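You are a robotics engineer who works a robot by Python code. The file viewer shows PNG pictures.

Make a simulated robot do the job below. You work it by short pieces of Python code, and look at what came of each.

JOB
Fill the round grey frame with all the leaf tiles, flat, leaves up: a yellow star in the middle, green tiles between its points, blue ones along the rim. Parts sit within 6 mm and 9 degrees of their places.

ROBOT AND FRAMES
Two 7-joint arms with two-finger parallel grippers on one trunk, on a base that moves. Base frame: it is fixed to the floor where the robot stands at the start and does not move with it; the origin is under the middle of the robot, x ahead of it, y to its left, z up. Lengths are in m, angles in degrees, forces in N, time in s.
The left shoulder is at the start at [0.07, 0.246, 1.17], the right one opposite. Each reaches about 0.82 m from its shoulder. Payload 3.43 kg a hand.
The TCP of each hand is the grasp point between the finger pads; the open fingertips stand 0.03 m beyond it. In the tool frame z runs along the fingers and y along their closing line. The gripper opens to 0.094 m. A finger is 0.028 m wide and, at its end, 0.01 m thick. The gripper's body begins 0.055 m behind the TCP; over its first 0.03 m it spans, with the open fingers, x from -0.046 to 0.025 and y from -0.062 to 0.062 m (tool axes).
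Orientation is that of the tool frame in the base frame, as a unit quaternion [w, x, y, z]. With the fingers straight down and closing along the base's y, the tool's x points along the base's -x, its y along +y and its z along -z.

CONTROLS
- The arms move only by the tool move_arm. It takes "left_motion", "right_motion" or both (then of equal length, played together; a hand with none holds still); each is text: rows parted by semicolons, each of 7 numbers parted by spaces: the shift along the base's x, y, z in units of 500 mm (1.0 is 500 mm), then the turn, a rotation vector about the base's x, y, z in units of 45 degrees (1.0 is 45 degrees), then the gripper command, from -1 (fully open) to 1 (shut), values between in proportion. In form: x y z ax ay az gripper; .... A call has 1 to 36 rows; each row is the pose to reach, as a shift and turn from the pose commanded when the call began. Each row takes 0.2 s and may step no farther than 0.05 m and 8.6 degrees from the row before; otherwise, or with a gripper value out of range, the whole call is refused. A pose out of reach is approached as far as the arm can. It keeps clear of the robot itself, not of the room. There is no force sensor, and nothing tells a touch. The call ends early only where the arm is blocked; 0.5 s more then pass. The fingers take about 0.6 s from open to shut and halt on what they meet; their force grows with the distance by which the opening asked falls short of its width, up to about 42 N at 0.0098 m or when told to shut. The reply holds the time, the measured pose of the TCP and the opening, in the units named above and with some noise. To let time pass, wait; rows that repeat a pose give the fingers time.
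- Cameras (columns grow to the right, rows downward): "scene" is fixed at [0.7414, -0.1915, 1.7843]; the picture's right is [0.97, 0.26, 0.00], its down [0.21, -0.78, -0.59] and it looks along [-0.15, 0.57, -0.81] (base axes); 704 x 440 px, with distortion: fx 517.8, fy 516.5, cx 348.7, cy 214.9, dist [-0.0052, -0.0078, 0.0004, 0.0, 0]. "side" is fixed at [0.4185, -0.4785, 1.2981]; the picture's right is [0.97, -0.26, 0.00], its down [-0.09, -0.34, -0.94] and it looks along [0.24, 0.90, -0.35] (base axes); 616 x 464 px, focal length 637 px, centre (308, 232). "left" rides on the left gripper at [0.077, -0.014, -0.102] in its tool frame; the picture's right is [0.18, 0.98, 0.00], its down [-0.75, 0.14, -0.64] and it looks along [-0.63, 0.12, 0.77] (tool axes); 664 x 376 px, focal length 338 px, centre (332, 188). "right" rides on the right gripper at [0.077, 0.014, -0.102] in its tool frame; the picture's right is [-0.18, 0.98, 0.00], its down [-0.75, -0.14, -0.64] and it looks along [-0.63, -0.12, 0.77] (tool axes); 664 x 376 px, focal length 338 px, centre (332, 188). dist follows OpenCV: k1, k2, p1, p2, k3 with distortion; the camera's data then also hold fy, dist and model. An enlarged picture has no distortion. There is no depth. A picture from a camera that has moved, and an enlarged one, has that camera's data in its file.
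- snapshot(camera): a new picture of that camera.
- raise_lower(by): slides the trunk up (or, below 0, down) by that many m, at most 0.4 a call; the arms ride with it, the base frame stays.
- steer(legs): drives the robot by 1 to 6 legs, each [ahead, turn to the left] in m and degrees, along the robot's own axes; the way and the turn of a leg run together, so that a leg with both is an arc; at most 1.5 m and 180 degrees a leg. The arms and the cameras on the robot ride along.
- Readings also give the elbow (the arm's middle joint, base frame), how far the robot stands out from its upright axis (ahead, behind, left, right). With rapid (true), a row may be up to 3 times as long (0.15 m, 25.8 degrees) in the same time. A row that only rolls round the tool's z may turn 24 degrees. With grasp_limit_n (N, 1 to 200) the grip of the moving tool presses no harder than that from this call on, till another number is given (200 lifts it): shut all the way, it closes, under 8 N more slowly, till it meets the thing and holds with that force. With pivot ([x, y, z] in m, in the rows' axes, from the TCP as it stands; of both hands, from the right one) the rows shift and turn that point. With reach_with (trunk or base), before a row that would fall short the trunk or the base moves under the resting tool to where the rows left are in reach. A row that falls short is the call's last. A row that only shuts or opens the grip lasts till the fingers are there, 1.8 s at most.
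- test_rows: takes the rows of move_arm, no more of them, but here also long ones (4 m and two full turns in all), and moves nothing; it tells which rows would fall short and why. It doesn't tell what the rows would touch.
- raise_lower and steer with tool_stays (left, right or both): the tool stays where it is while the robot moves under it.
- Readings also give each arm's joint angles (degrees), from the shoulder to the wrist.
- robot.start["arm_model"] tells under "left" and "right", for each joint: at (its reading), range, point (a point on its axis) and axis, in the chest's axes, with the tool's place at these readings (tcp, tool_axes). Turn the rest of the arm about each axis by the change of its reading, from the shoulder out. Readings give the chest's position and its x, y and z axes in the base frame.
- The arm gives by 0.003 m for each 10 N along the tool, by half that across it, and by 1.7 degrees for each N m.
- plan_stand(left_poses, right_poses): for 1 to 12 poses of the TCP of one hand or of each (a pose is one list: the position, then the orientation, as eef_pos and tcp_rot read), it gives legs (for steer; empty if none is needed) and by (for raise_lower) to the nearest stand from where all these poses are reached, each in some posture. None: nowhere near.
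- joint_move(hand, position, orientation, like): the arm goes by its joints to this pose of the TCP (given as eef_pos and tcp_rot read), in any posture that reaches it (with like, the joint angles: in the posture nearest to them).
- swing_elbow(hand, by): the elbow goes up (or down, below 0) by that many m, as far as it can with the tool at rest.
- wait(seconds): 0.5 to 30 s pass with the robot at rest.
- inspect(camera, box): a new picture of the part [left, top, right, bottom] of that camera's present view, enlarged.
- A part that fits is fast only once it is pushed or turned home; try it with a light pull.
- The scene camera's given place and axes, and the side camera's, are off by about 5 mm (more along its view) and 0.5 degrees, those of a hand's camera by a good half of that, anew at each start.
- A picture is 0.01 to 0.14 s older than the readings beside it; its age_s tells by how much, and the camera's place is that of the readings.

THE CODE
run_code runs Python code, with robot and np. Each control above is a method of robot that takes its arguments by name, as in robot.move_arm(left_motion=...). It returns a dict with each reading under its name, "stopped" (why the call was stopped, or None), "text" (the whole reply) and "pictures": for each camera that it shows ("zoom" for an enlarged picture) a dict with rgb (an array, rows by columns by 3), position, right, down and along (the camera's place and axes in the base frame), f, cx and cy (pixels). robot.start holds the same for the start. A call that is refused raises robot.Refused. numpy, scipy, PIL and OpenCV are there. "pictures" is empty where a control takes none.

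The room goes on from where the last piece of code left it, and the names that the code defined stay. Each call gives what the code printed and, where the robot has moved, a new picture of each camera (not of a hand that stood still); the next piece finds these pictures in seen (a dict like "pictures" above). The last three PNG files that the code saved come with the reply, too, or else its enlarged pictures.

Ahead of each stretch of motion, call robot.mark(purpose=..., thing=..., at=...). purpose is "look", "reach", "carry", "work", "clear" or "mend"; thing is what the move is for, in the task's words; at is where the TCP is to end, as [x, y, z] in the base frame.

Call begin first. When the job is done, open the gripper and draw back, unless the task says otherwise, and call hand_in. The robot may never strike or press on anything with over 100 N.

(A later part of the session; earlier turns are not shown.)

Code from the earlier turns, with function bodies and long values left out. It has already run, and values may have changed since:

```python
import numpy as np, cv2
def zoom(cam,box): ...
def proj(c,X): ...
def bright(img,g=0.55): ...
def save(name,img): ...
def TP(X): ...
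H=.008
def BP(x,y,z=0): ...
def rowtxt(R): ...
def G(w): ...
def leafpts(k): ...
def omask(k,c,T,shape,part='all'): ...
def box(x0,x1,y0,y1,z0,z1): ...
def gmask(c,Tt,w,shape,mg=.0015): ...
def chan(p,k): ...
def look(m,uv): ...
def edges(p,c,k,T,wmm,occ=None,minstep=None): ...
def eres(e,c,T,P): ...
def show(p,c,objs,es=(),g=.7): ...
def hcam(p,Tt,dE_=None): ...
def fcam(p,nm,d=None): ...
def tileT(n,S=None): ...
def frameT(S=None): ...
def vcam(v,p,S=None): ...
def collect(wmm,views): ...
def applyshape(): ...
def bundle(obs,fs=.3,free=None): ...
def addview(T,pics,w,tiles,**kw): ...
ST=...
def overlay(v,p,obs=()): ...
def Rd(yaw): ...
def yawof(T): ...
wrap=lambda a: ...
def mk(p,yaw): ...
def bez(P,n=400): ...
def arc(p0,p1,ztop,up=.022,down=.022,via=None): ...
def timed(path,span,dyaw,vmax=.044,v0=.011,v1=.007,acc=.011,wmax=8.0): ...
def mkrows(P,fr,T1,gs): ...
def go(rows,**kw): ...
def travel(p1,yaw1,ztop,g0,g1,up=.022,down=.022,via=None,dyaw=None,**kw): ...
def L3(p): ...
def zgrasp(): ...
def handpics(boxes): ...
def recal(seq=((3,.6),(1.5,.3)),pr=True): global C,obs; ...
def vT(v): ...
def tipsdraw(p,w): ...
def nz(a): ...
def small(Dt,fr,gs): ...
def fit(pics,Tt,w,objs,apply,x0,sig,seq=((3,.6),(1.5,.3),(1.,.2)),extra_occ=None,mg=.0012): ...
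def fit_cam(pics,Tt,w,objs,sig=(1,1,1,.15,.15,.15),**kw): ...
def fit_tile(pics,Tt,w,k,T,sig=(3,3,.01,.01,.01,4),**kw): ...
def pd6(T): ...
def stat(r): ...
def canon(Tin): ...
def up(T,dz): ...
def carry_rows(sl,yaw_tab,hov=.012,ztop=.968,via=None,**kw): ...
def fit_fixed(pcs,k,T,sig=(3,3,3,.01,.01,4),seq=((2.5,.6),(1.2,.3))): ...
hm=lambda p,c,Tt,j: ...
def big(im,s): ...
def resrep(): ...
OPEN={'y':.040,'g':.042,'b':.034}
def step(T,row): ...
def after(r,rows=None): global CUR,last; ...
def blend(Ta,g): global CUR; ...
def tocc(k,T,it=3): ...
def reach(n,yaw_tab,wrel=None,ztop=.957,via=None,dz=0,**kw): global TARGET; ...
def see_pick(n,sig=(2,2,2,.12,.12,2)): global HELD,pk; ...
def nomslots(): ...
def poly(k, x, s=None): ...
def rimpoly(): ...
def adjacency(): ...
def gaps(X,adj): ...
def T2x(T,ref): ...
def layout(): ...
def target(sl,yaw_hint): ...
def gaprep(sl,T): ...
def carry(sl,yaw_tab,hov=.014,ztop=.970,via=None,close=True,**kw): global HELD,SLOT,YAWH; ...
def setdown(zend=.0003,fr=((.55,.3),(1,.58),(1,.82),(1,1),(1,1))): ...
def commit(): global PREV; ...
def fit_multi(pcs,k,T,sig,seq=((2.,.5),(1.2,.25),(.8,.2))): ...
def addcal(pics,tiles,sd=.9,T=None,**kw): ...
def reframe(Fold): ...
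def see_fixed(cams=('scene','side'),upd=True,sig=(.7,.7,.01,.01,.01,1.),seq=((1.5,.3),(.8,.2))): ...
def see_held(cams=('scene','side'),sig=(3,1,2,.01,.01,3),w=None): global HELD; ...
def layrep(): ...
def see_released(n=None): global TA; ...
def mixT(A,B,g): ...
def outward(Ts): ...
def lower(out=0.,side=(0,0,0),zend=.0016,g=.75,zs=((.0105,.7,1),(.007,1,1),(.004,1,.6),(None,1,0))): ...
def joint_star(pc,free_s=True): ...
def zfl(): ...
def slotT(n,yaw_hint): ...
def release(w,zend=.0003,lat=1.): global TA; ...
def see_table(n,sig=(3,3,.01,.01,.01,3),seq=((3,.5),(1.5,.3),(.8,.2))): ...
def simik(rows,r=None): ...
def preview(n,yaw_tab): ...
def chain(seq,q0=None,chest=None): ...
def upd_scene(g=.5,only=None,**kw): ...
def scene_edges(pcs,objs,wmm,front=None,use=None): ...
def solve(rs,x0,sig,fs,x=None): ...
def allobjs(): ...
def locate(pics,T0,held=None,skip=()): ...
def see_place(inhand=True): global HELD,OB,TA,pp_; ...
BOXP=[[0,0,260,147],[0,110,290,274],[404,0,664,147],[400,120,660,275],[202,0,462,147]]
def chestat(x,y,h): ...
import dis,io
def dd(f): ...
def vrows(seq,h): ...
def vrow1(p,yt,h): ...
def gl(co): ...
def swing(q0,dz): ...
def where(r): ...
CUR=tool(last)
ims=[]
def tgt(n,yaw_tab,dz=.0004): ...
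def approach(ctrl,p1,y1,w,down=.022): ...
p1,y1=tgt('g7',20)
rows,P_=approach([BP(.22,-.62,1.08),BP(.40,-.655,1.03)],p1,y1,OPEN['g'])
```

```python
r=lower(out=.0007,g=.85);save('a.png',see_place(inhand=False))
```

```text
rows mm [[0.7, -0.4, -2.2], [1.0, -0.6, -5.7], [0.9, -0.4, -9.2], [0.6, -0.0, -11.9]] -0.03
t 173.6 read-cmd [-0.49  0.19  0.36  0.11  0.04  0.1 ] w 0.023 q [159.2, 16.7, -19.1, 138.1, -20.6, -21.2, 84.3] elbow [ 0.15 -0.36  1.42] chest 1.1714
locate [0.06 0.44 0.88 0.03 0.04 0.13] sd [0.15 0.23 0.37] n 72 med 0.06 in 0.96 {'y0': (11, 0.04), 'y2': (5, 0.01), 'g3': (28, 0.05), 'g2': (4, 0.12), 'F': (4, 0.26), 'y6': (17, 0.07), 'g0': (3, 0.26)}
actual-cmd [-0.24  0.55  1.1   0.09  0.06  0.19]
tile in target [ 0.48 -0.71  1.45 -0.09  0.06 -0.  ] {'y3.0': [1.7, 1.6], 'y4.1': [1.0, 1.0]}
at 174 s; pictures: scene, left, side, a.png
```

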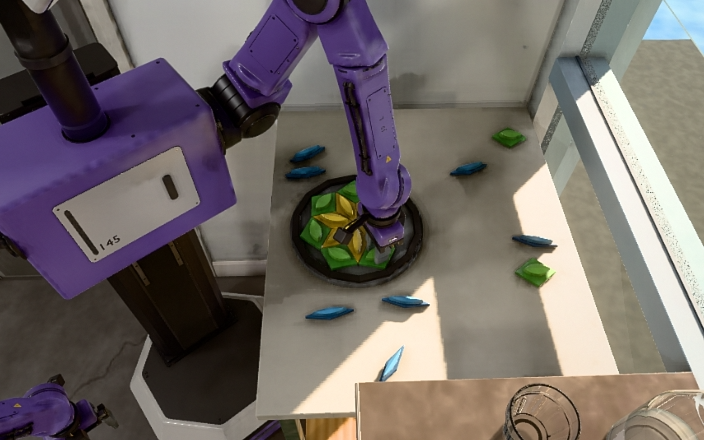

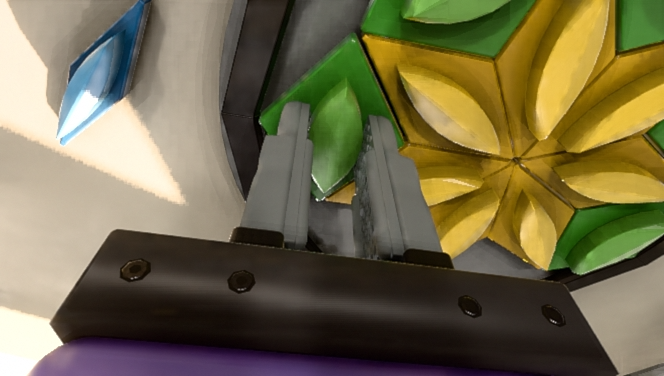

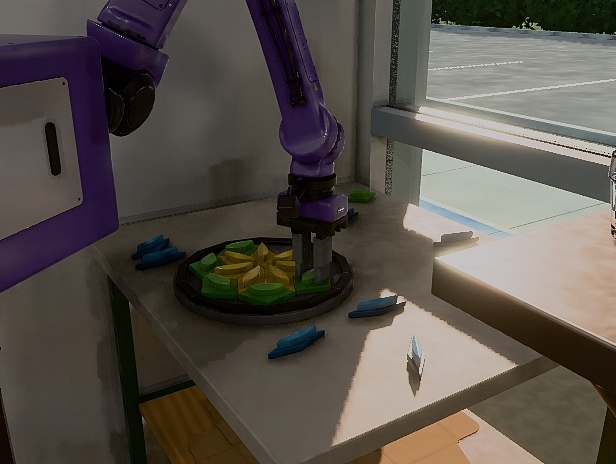

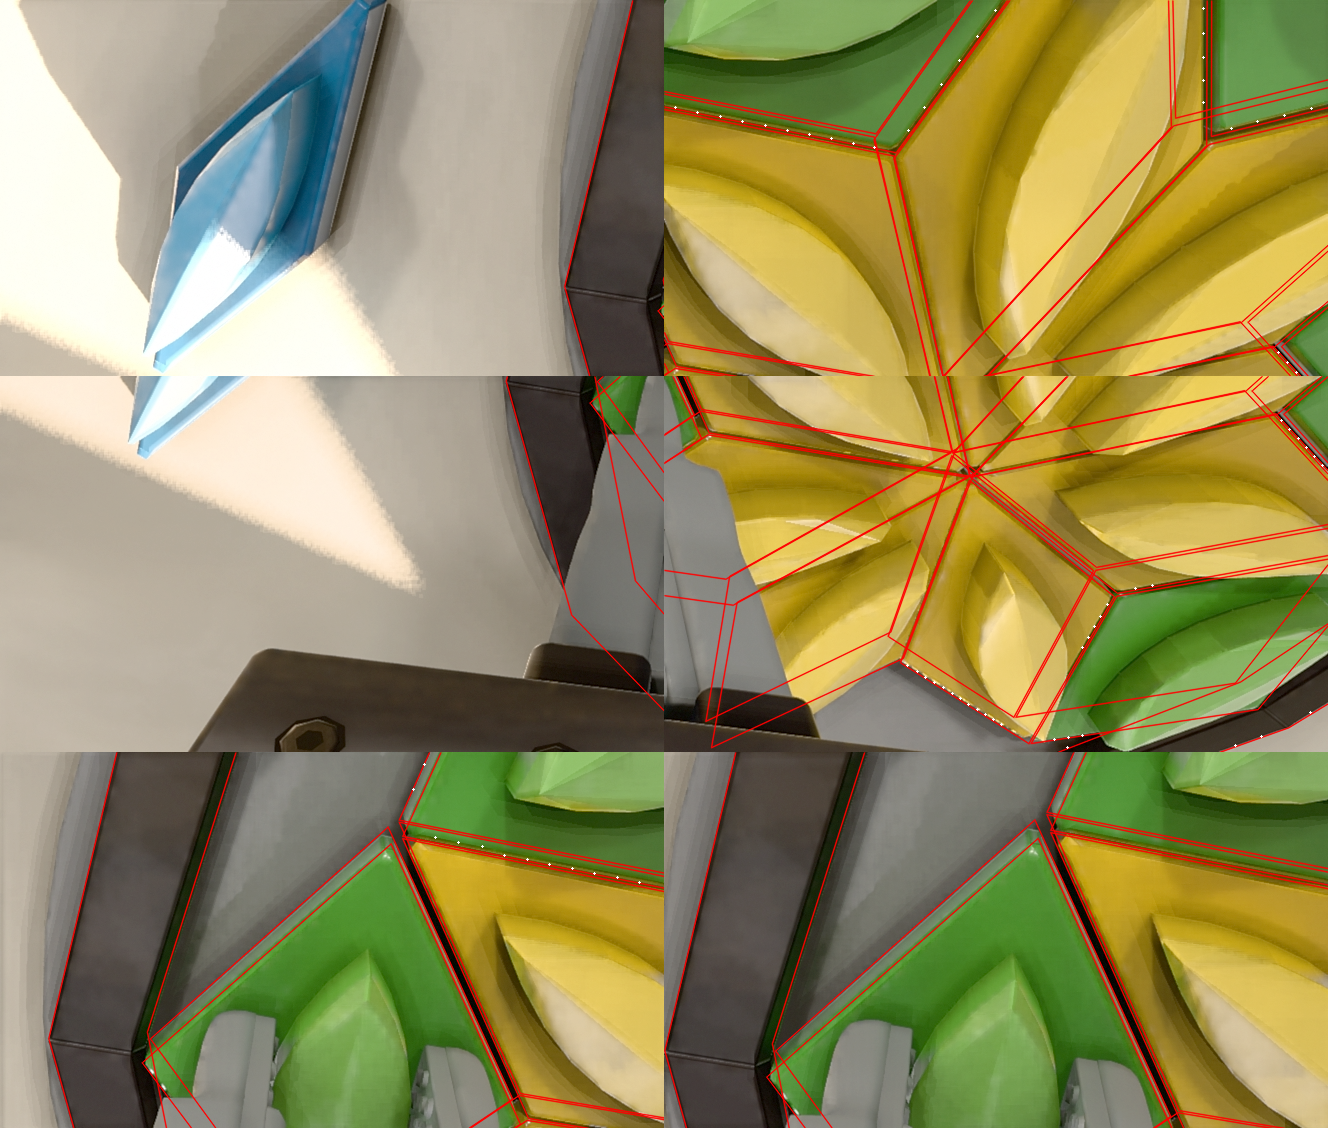

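```python
r=release(.031,zend=.0006,lat=1.25)
preview('g6',-1)
r=reach('g6',-1,dz=.0004);save('a.png',see_pick('g6'))
```

```text
finish [-1.   0.3 -0.8]
t 174.5 read-cmd [0.16 1.78 1.31 0.11 0.04 0.1 ] w 0.0313 q [159.0, 16.7, -19.2, 138.3, -20.8, -20.6, 84.2] elbow [ 0.14 -0.36  1.42] chest 1.1714
g6 [114.  39.  -2.  50.   4. -70.  41.] elbow end [ 0.27 -0.38  1.23] max y -0.349 every row is in reach
t 177.7 read-cmd [ 0.32  1.59 -0.09  0.11  0.02  0.01] w 0.0422 q [114.6, 42.7, 4.9, 51.0, -4.6, -71.0, 45.2] elbow [ 0.28 -0.36  1.24] chest 1.1693
g6 in tool [-1.32 -1.66 40.66  0.   -0.    0.3 ] sd [0.18 0.09 0.36] n 34 med 0.01 in 1.00
at 178 s; pictures: scene, left, side, a.png
```

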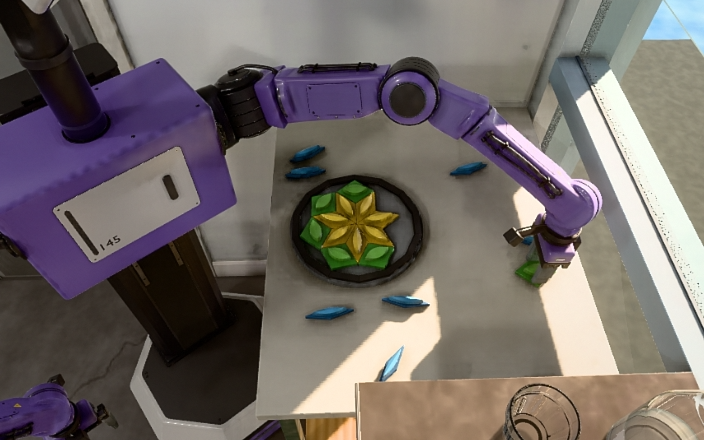

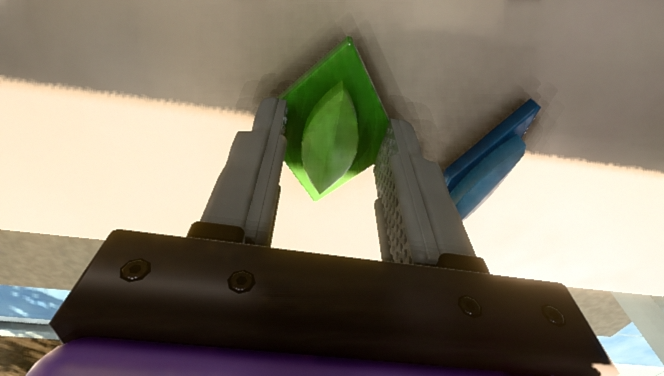

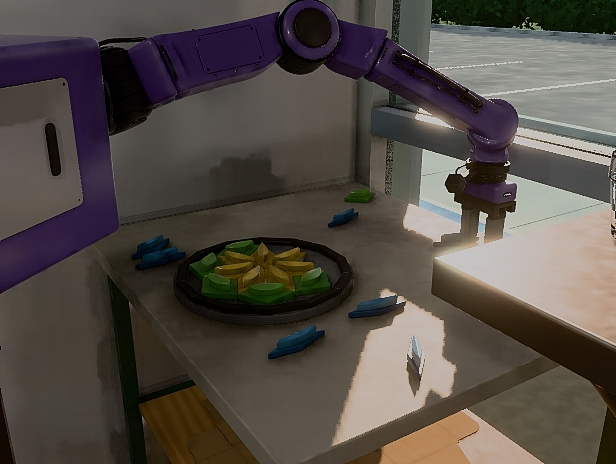

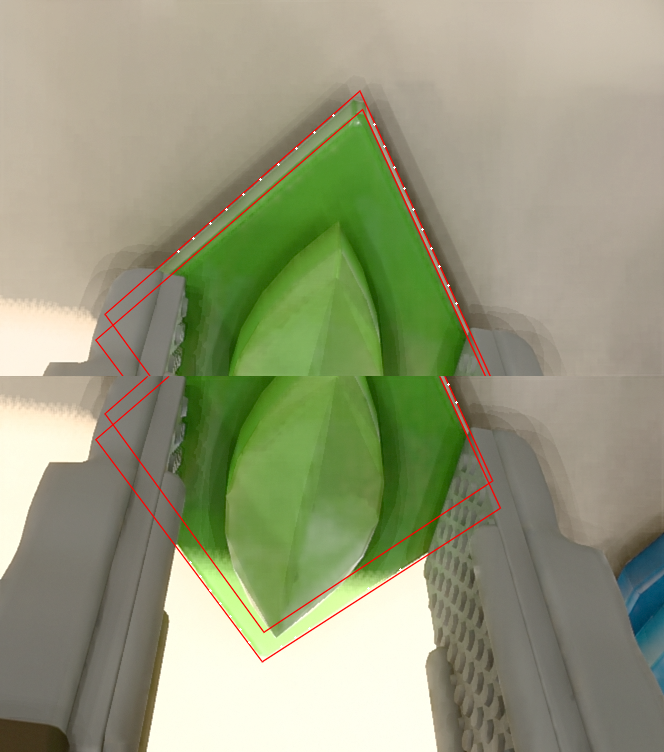

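```python
r=carry('g6',-51,out=.0008);save('a.png',see_place())
```

```text
t 179.5 read-cmd [-0.06  1.07 -0.49  0.11  0.02 -0.1 ] w 0.0234 q [114.4, 42.6, 5.0, 50.6, -4.4, -71.3, 45.2] elbow [ 0.28 -0.37  1.23] chest 1.1694
t 182.9 read-cmd [ 1.87 -0.47 -0.93  0.11 -0.03  0.15] w 0.0233 q [164.6, 15.0, -50.2, 140.5, 13.7, -21.6, -53.0] elbow [ 0.13 -0.33  1.43] chest 1.1698
in hand [-0.6  -0.22 40.38 -0.   -0.    0.15] shift [-0.72 -0.02  0.28  0.   -0.   -0.15] n 30 med 0.02 in 1.00
locate [-0.71 -0.78  0.72  0.01 -0.04  0.05] sd [0.18 0.23 0.42] n 71 med 0.13 in 0.93 {'y2': (3, 0.27), 'y3': (22, 0.04), 'g0': (20, 0.12), 'F': (12, 0.22), 'y4': (8, 0.05), 'g3': (3, 0.35), 'g4': (3, 0.27)}
actual-cmd [ 0.41 -1.06  0.16  0.08 -0.06  0.14]
tile in target [-1.08 -0.33 14.12 -0.08 -0.06 -0.29] {'y5.0': [1.2, 1.5], 'y6.1': [-0.5, -0.1]}
at 183 s; pictures: scene, left, side, a.png
```

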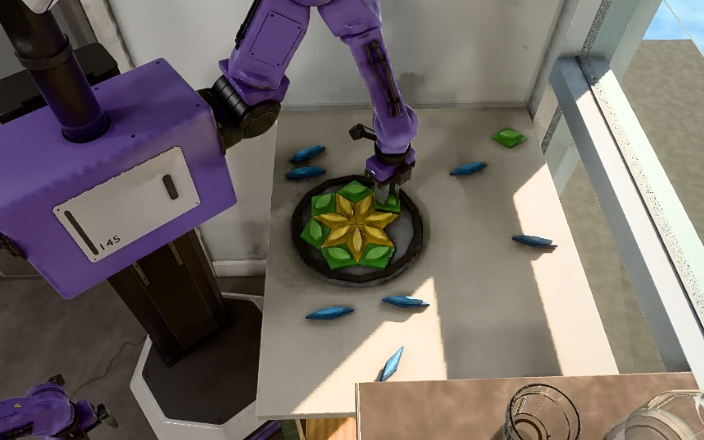

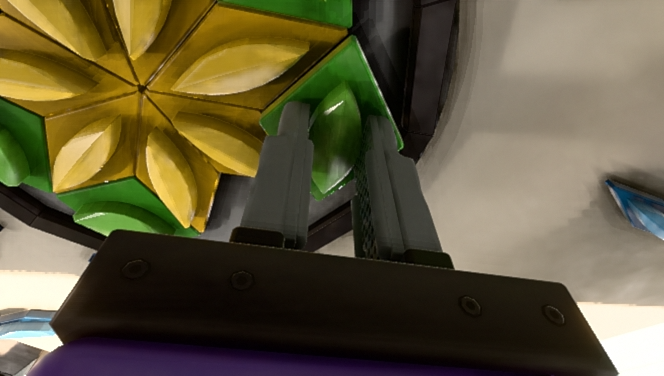

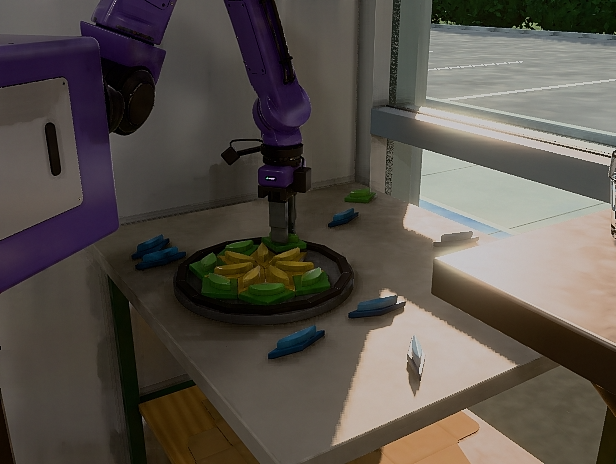

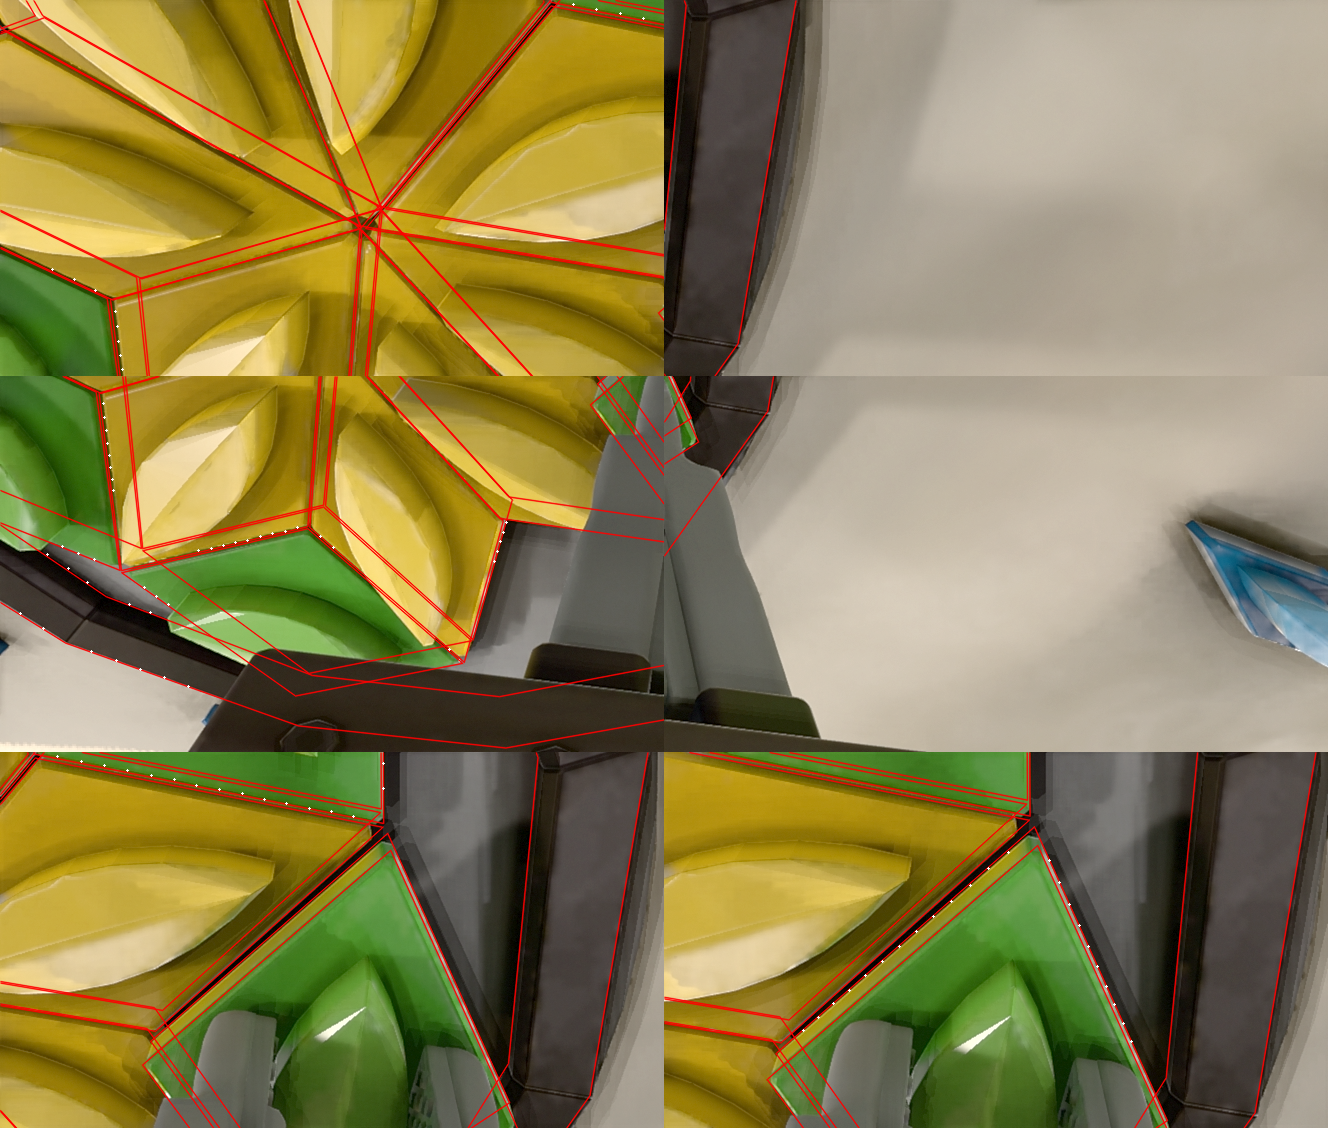

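```python
r=lower(out=.0007,g=.85);save('a.png',see_place(inhand=False))
```

```text
rows mm [[0.9, 0.1, -3.6], [1.3, 0.1, -7.1], [1.2, -0.1, -10.6], [0.9, -0.5, -13.3]] 0.27
t 184.2 read-cmd [-0.43 -0.5   0.66  0.11 -0.03  0.41] w 0.0233 q [162.5, 17.7, -49.2, 139.4, 13.0, -18.8, -53.6] elbow [ 0.14 -0.33  1.42] chest 1.1697
locate [-0.16  0.41  0.26  0.   -0.02  0.02] sd [0.21 0.2  0.41] n 70 med 0.16 in 0.97 {'y3': (19, 0.02), 'g0': (21, 0.35), 'F': (9, 0.32), 'y4': (15, 0.02), 'g3': (3, 0.31), 'g4': (3, 0.26)}
actual-cmd [-0.42  0.11  0.65  0.07 -0.04  0.27]
tile in target [ 0.76  1.02  0.31 -0.07 -0.04 -0.15] {'y5.0': [1.2, 1.4], 'y6.1': [1.7, 2.0]}
at 184 s; pictures: scene, left, side, a.png
```

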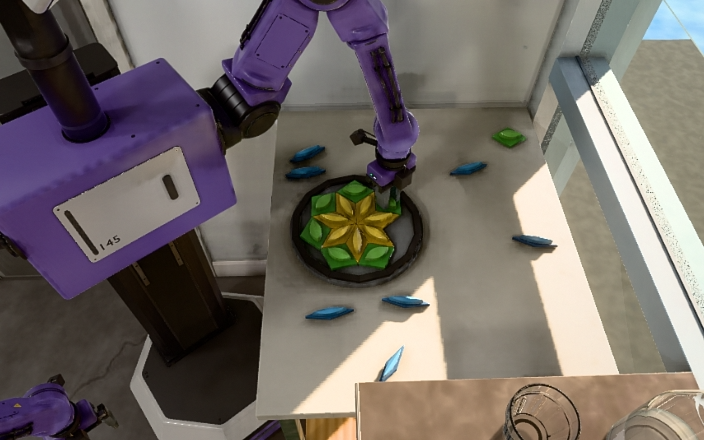

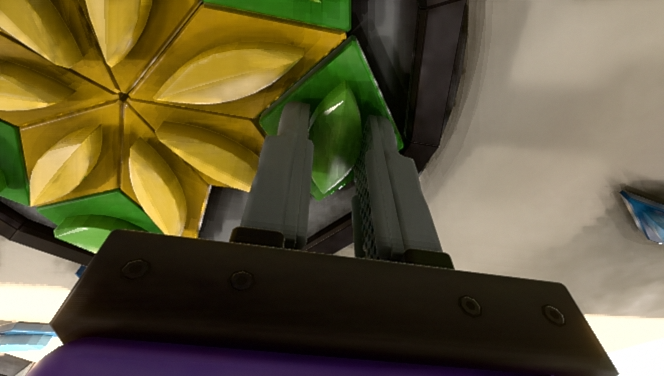

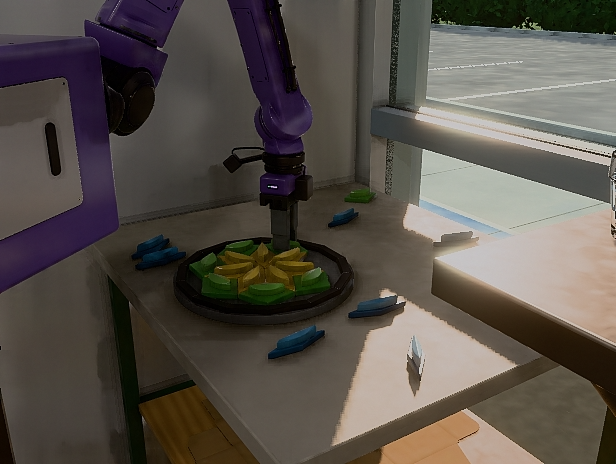

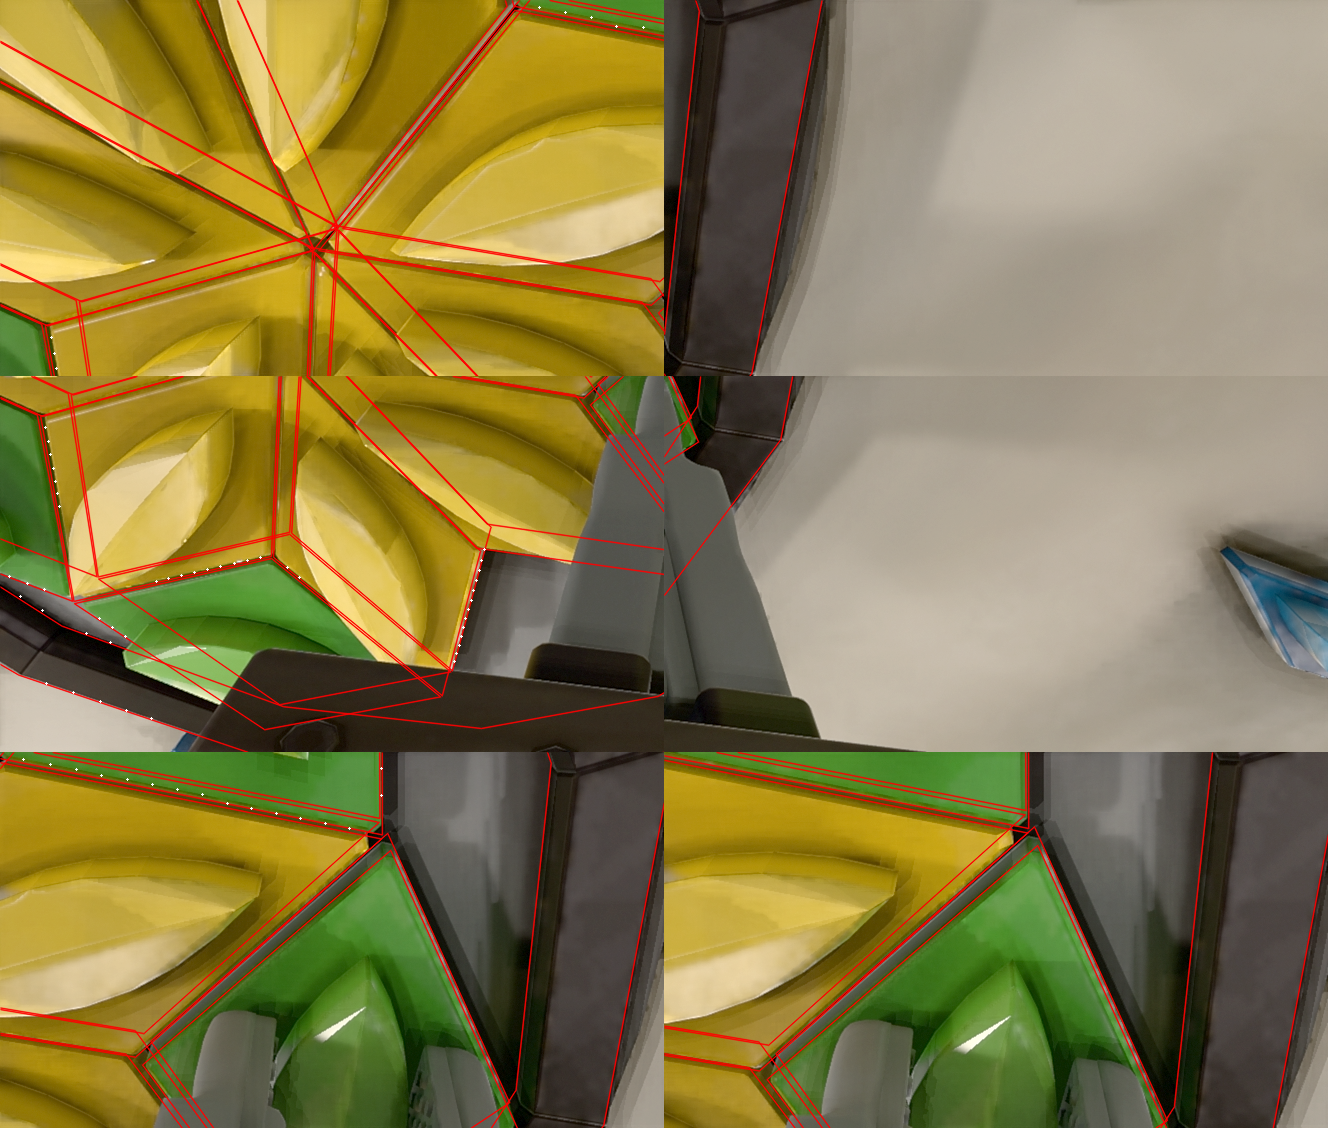

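```python
r=release(.031,zend=.0006,lat=1.1)
im=see_place(inhand=False) if False else None
p1,y1=tgt('g3',-5)
for off in [0,.002,.004,.006]:
    u_=np.array([np.cos(np.radians(y1)),np.sin(np.radians(y1)),0])
    rows=travel(p1-u_*off,y1,.957,G(.031),G(.042),up=.02,down=.022,v0=.008)
    print(off,simik(rows)[0],robot.test_rows(left_motion=rowtxt(rows))['text'][:200])
pp=handpics(BOXP);save('a.png',np.vstack([zoom('left',[200,0,460,147])['rgb'],zoom('scene',[330,170,430,232])['rgb'][:,:664]]))
```

```text
finish [-1.3 -0.4  0. ]
t 185.0 read-cmd [-0.98 -0.2  -0.64  0.25  0.04 -0.2 ] w 0.0311 q [162.7, 17.5, -49.3, 139.8, 13.2, -18.7, -53.3] elbow [ 0.14 -0.33  1.42] chest 1.1698
0 [ 92.  70. -21.  16.  47. -91.  -0.] every row is in reach
0.002 [ 99.  69. -26.  21.  44. -88.  -2.] every row is in reach
0.004 [104.  68. -30.  24.  43. -86.  -3.] every row is in reach
0.006 [107.  68. -32.  27.  42. -84.  -4.] every row is in reach
at 185 s; pictures: scene, left, side, a.png
```

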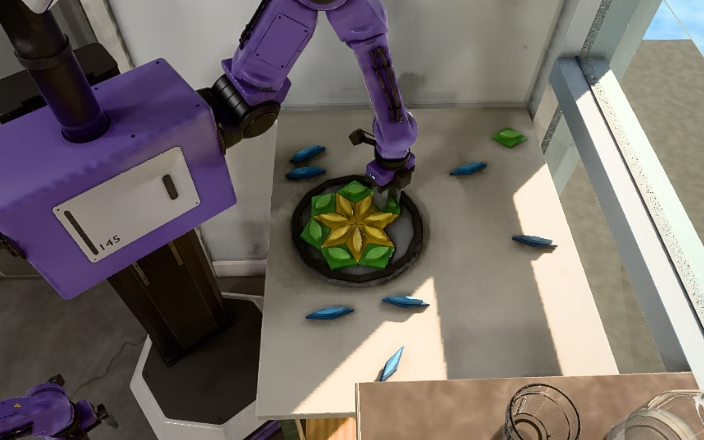

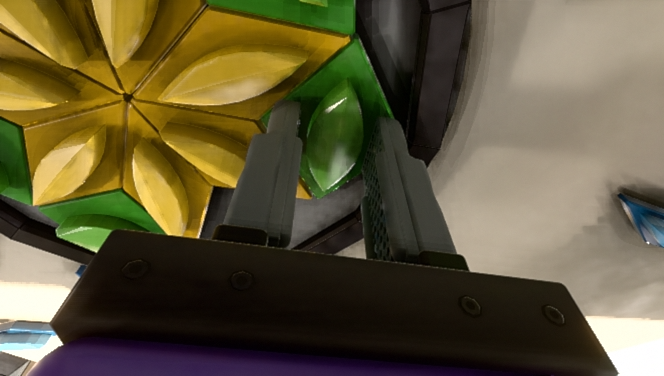

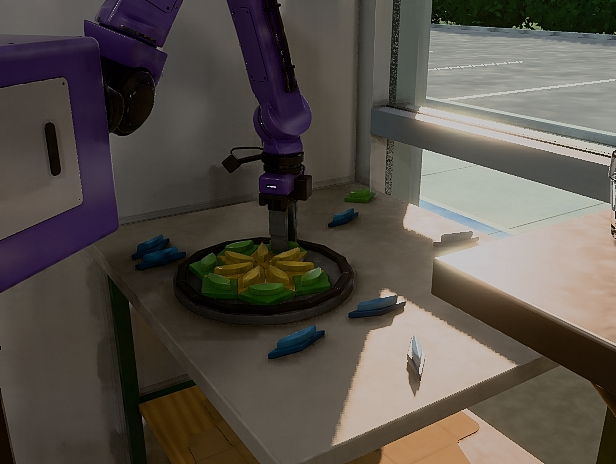

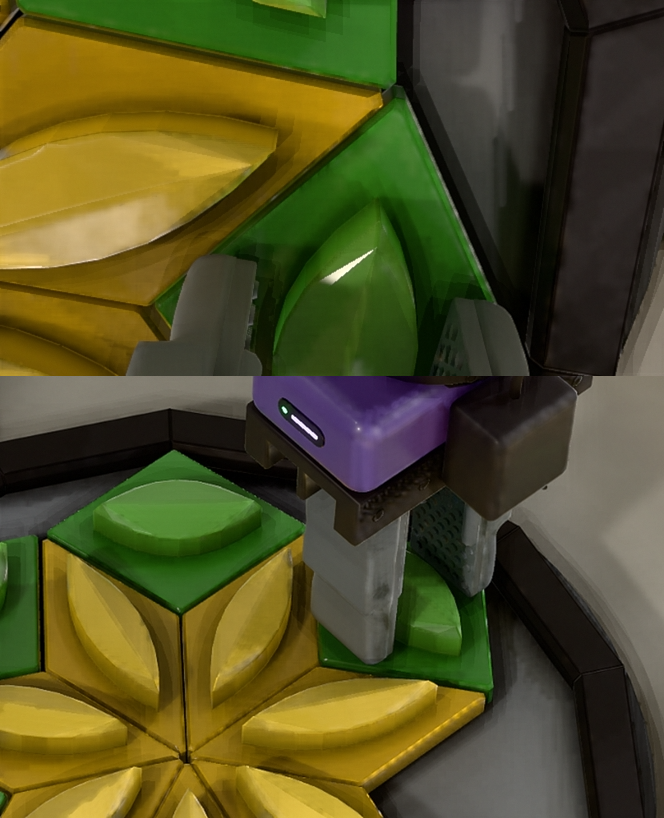

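```python
za=zoom('scene',[340,115,440,215]);zb=zoom('side',[215,110,335,200])
def wire(p,c_,T,lo,hi):
    im=bright(p['rgb']).copy();import cv2,itertools
    V=np.array([[x_,y_,z_] for x_ in(lo[0],hi[0]) for y_ in(lo[1],hi[1]) for z_ in(lo[2],hi[2])])
    U=proj(c_,V@T[:3,:3].T+T[:3,3])
    for i,j in itertools.combinations(range(8),2):
        if bin(i^j).count('1')==1: cv2.line(im,tuple(map(int,U[i])),tuple(map(int,U[j])),(255,0,0),1)
    return im
lo=(-.046,-.062,-.085);hi=(.025,.062,-.055)
save('a.png',wire(za,fcam(za,'scene'),CUR,lo,hi));save('b.png',wire(zb,fcam(zb,'side'),CUR,lo,hi))
```

```text
at 185 s; pictures: a.png, b.png
```

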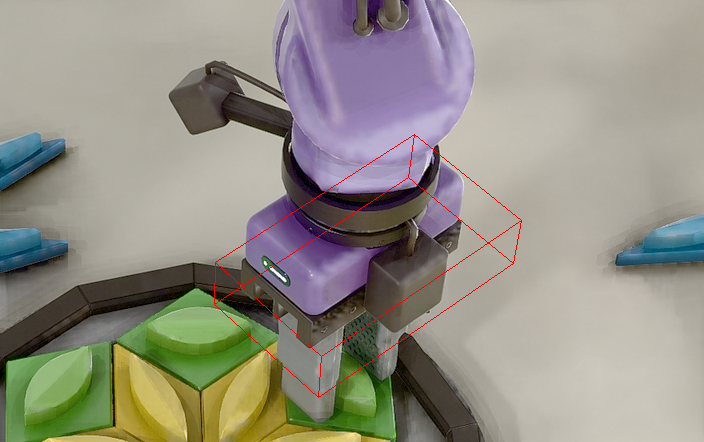

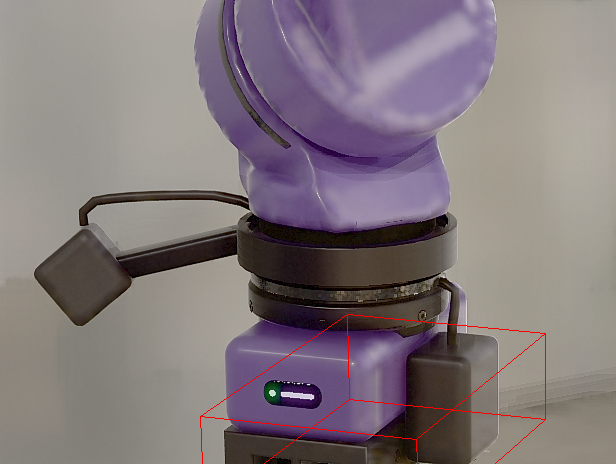

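```python
pg=p1-u_*.003
rows=travel(pg,y1,.957,G(.031),G(.042),up=.02,down=.022,v0=.008)
TARGET='g3';robot.mark(purpose='reach',thing='green leaf tile',at=L3(pg))
r=go(rows);save('a.png',see_pick('g3'))
```

```text
t 188.4 read-cmd [-0.33  0.21  0.51 -0.   -0.    0.15] w 0.0426 q [102.2, 69.4, -24.3, 22.0, 38.6, -86.7, -2.0] elbow [ 0.27 -0.22  1.16] chest 1.1694
g3 in tool [-2.59 -0.72 40.16 -0.    0.    0.15] sd [0.2  0.09 0.34] n 36 med 0.03 in 1.00
at 188 s; pictures: scene, left, side, a.png
```

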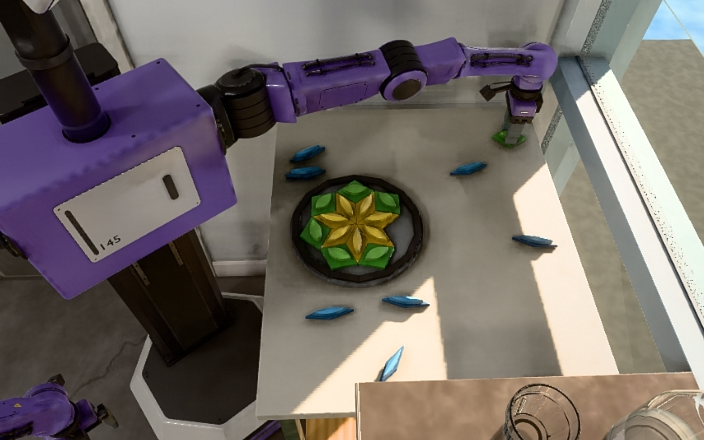

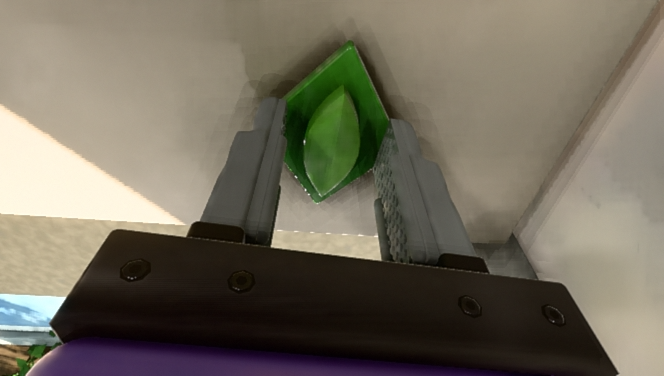

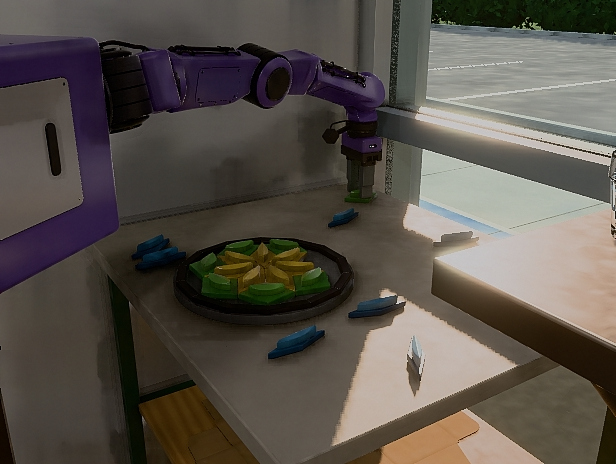

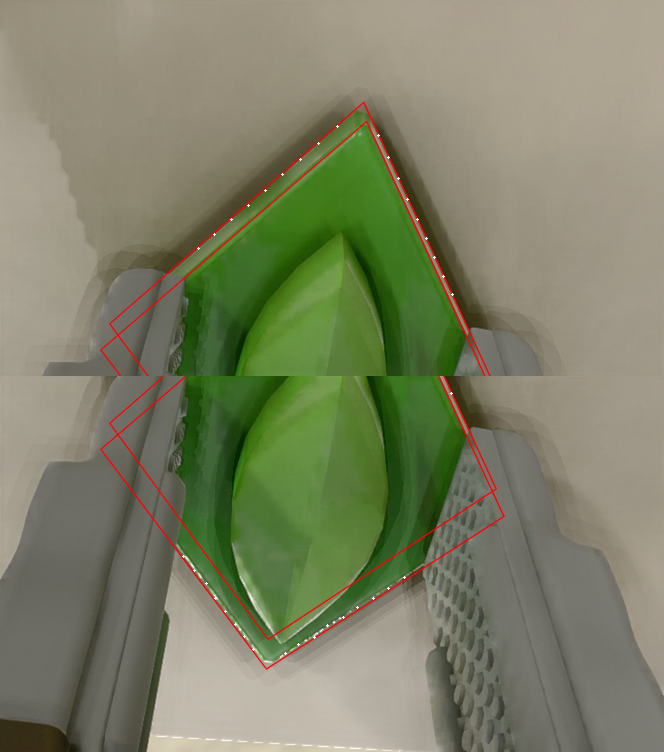

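```python
dd(upd_scene);dd(layrep);dd(layout);dd(target)
ims=see_fixed(cams=('scene',),upd=False);print(len(ims),[i_.shape for i_ in ims])
save('a.png',np.vstack([np.hstack(ims[:2]),np.hstack(ims[2:4])]))
```

```text
## upd_scene (g=0.5, only=None, **kw) 
 
 PLACED .items + NULL|self call0 get_iter n d swap build_map swap get_iter for_iter:to L2 unpack_sequence =>n, d n, d 'T' [] .copy + NULL|self call0 map_add jump_backward:to L1 end_for pop_top =>old =>n =>d see_fixed + NULL () ('scene',) True ('cams', 'upd') build_const_key_map kw dict_merge call_function_ex =>o 
 PLACED .items + NULL|self call0 get_iter for_iter:to L7 unpack_sequence =>n, d mixT + NULL old, n [] d 'T' [] only pop_jump_if_none:to L4 n, only contains_op pop_jump_if_false:to L5 g jump_forward:to L6 0 call3 d 'T' => jump_backward:to L3 end_for pop_top 
 o return_value 
 swap pop_top 
 swap =>d =>n reraise
## layrep () 
 
 layout + NULL call0 unpack_sequence =>X, adj gaps + NULL X, adj call2 .mean + NULL|self 1 call1 =>g, adj get_iter a swap L0 swap get_iter for_iter:to L2 =>a '' .join + NULL|self sorted + NULL a 0 [] 0 [] a 2 [] 0 [] + call1 call1 list_append jump_backward:to L1 end_for pop_top =>ty =>a 
 sorted + NULL set + NULL ty call1 call1 get_iter for_iter:to L7 =>t print + NULL t np .array + NULL|self zip + NULL g, ty call2 get_iter a b swap L0 swap get_iter for_iter:to L6 unpack_sequence =>a, b b, t compare_op:bool(==) pop_jump_if_true:to L5 jump_backward:to L4 a list_append jump_backward:to L4 end_for pop_top swap =>b =>a call1 .round + NULL|self 1 call1 call2 pop_top jump_backward:to L3 end_for pop_top return_const:None 
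 swap pop_top 
 swap =>a reraise 
 swap pop_top 
 swap =>b =>a reraise
## layout () 
 
 
 adjacency + NULL call0 unpack_sequence =>S =>adj dict + NULL S call1 =>X 
 PLACED .items + NULL|self call0 get_iter for_iter:to L2 unpack_sequence =>n, d T2x + NULL d 'T' [] S n [] call2 X n => jump_backward:to L1 end_for pop_top 
 S get_iter n swap L0 swap get_iter for_iter:to L5 =>n, n PLACED contains_op pop_jump_if_true:to L4 jump_backward:to L3 n list_append jump_backward:to L3 end_for pop_top swap =>n =>fr 
 fr to_bool pop_jump_if_true:to L6 X adj T2 return_value 
 np .array + NULL|self adj get_iter a swap L0 swap get_iter for_iter:to L8 =>a G0 .get + NULL|self '' .join + NULL|self sorted + NULL a 0 [] 0 [] a 2 [] 0 [] + call1 call1 0 call2 list_append jump_backward:to L7 end_for pop_top swap =>a call1 =>g0 
 S X adj fr g0 T5 <code object f at 0x55e8ccc006a0, file "<string>", line 24> make_function set_function_attribute:closure =>f 
 least_squares + NULL f np .zeros + NULL|self 3 len + NULL fr call1 * call1 12 ('max_nfev',) call_kw .x =>x 
 X .update + NULL|self enumerate + NULL fr call1 get_iter i n swap build_map swap get_iter for_iter:to L10 unpack_sequence =>i, n n S n [] x 3 i * 3 i * 3 + binary_slice + map_add jump_backward:to L9 end_for pop_top swap =>n =>i call1 pop_top X adj T2 return_value 
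 swap pop_top 
 swap =>n reraise 
 swap pop_top 
 swap =>a reraise 
 swap pop_top 
 swap =>n =>i reraise
## target (sl, yaw_hint) 
 
 layout + NULL call0 unpack_sequence =>X, adj X, sl [] =>x, x 2 [] 180 np .round + NULL|self yaw_hint, x 2 [] - 180 / call1 * + =>a Tm + NULL x 0 [] 0.001 * x 1 [] 0.001 * zfl + NULL call0 a call4 return_value
y5 [-0.04  0.08  0.05] n 56 med 0.05 in 1.00 in slot [-1.65 -0.33 -0.22]
y6 -
y0 -
y1 -
y2 -
y4 [0.04 0.08 0.03] n 52 med 0.04 in 1.00 in slot [-0.27 -0.09 -0.26]
y3 -
g3 [0.04 0.19 0.01] n 62 med 0.04 in 1.00 in slot [-0.38  1.27 -0.15]
g0 [0.17 0.05 0.01] n 48 med 0.04 in 1.00 in slot [ 0.97 -0.96 -0.15]
g2 [0.01 0.02 0.06] n 53 med 0.04 in 1.00 in slot [-0.56 -0.81  0.13]
g1 [-0.91 -0.    0.06] n 39 med 0.04 in 1.00 in slot [-0.45 -0.54  0.1 ]
g4 [ 0.27  0.11 -0.02] n 61 med 0.05 in 1.00 in slot [-0.24  0.71 -0.33]
g6 [-1.07  0.35 -0.18] n 46 med 0.06 in 0.93 in slot [-0.03 -0.25 -0.75]
4 [(442, 704, 3), (442, 704, 3), (442, 704, 3), (442, 704, 3)]
at 188 s; pictures: a.png
```

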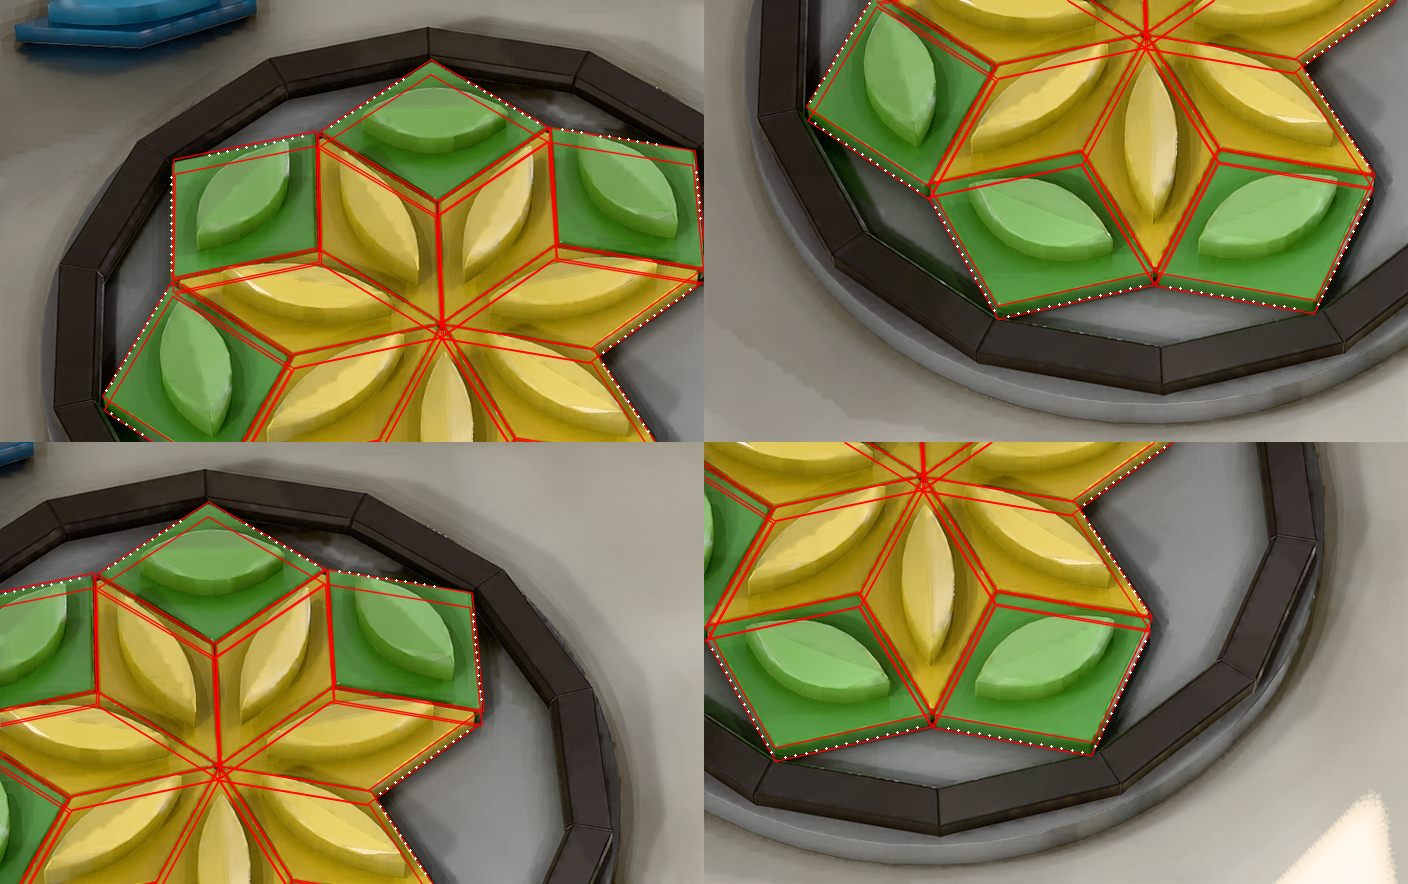

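```python
import contextlib
with contextlib.redirect_stdout(io.StringIO()): upd_scene(g=.85,only=['g1','g4','g6'])
layrep()
r=carry('g5',77,out=.0008);save('a.png',see_place())
```

```text
Rb [1.6 1.7 1.6 1.4 1.4 1.4 1.5 1.6 1.4 1.4 1.3 1.4 1.3 1.2]
bg [1.3 1.7 1.6 1.4 1.6 1.3 1.4 1.6 1.5 1.4 1.4 1.3 1.4 1.3]
gy [1.2 1.1 0.5 0.5 1.3 0.5 0.3 0.4 0.6 0.5 0.7 1.7 0.8 0.1]
yy [-0.   0.8  0.2 -0.   0.4 -0.2 -0.3]
t 190.4 read-cmd [-0.55 -0.24  0.91  0.1   0.13 -0.08] w 0.0233 q [101.3, 69.5, -23.5, 21.4, 38.9, -86.9, -1.9] elbow [ 0.27 -0.22  1.16] chest 1.1694
t 194.3 read-cmd [-1.04  1.38 -1.22  0.17 -0.16 -0.04] w 0.0233 q [145.3, -6.2, -39.9, 134.8, 63.7, -37.2, 58.0] elbow [ 0.1  -0.47  1.39] chest 1.1694
in hand [-2.4  -0.17 40.02 -0.   -0.    0.08] shift [-0.18  0.03  0.14  0.   -0.   -0.08] n 26 med 0.02 in 1.00
locate [-0.58  0.5  -0.23 -0.03 -0.   -0.18] sd [0.18 0.22 0.39] n 109 med 0.15 in 0.87 {'y1': (23, 0.03), 'y3': (5, 0.2), 'g3': (7, 0.15), 'g4': (29, 0.18), 'F': (16, 0.15), 'y0': (20, 0.11), 'g1': (9, 0.6)}
actual-cmd [-1.2   1.33 -0.97  0.07 -0.1  -0.21]
tile in target [ 1.09  0.52 15.11 -0.07 -0.1   0.13] {'y4.0': [1.1, 0.9], 'y5.1': [-0.2, -0.4]}
at 194 s; pictures: scene, left, side, a.png
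```

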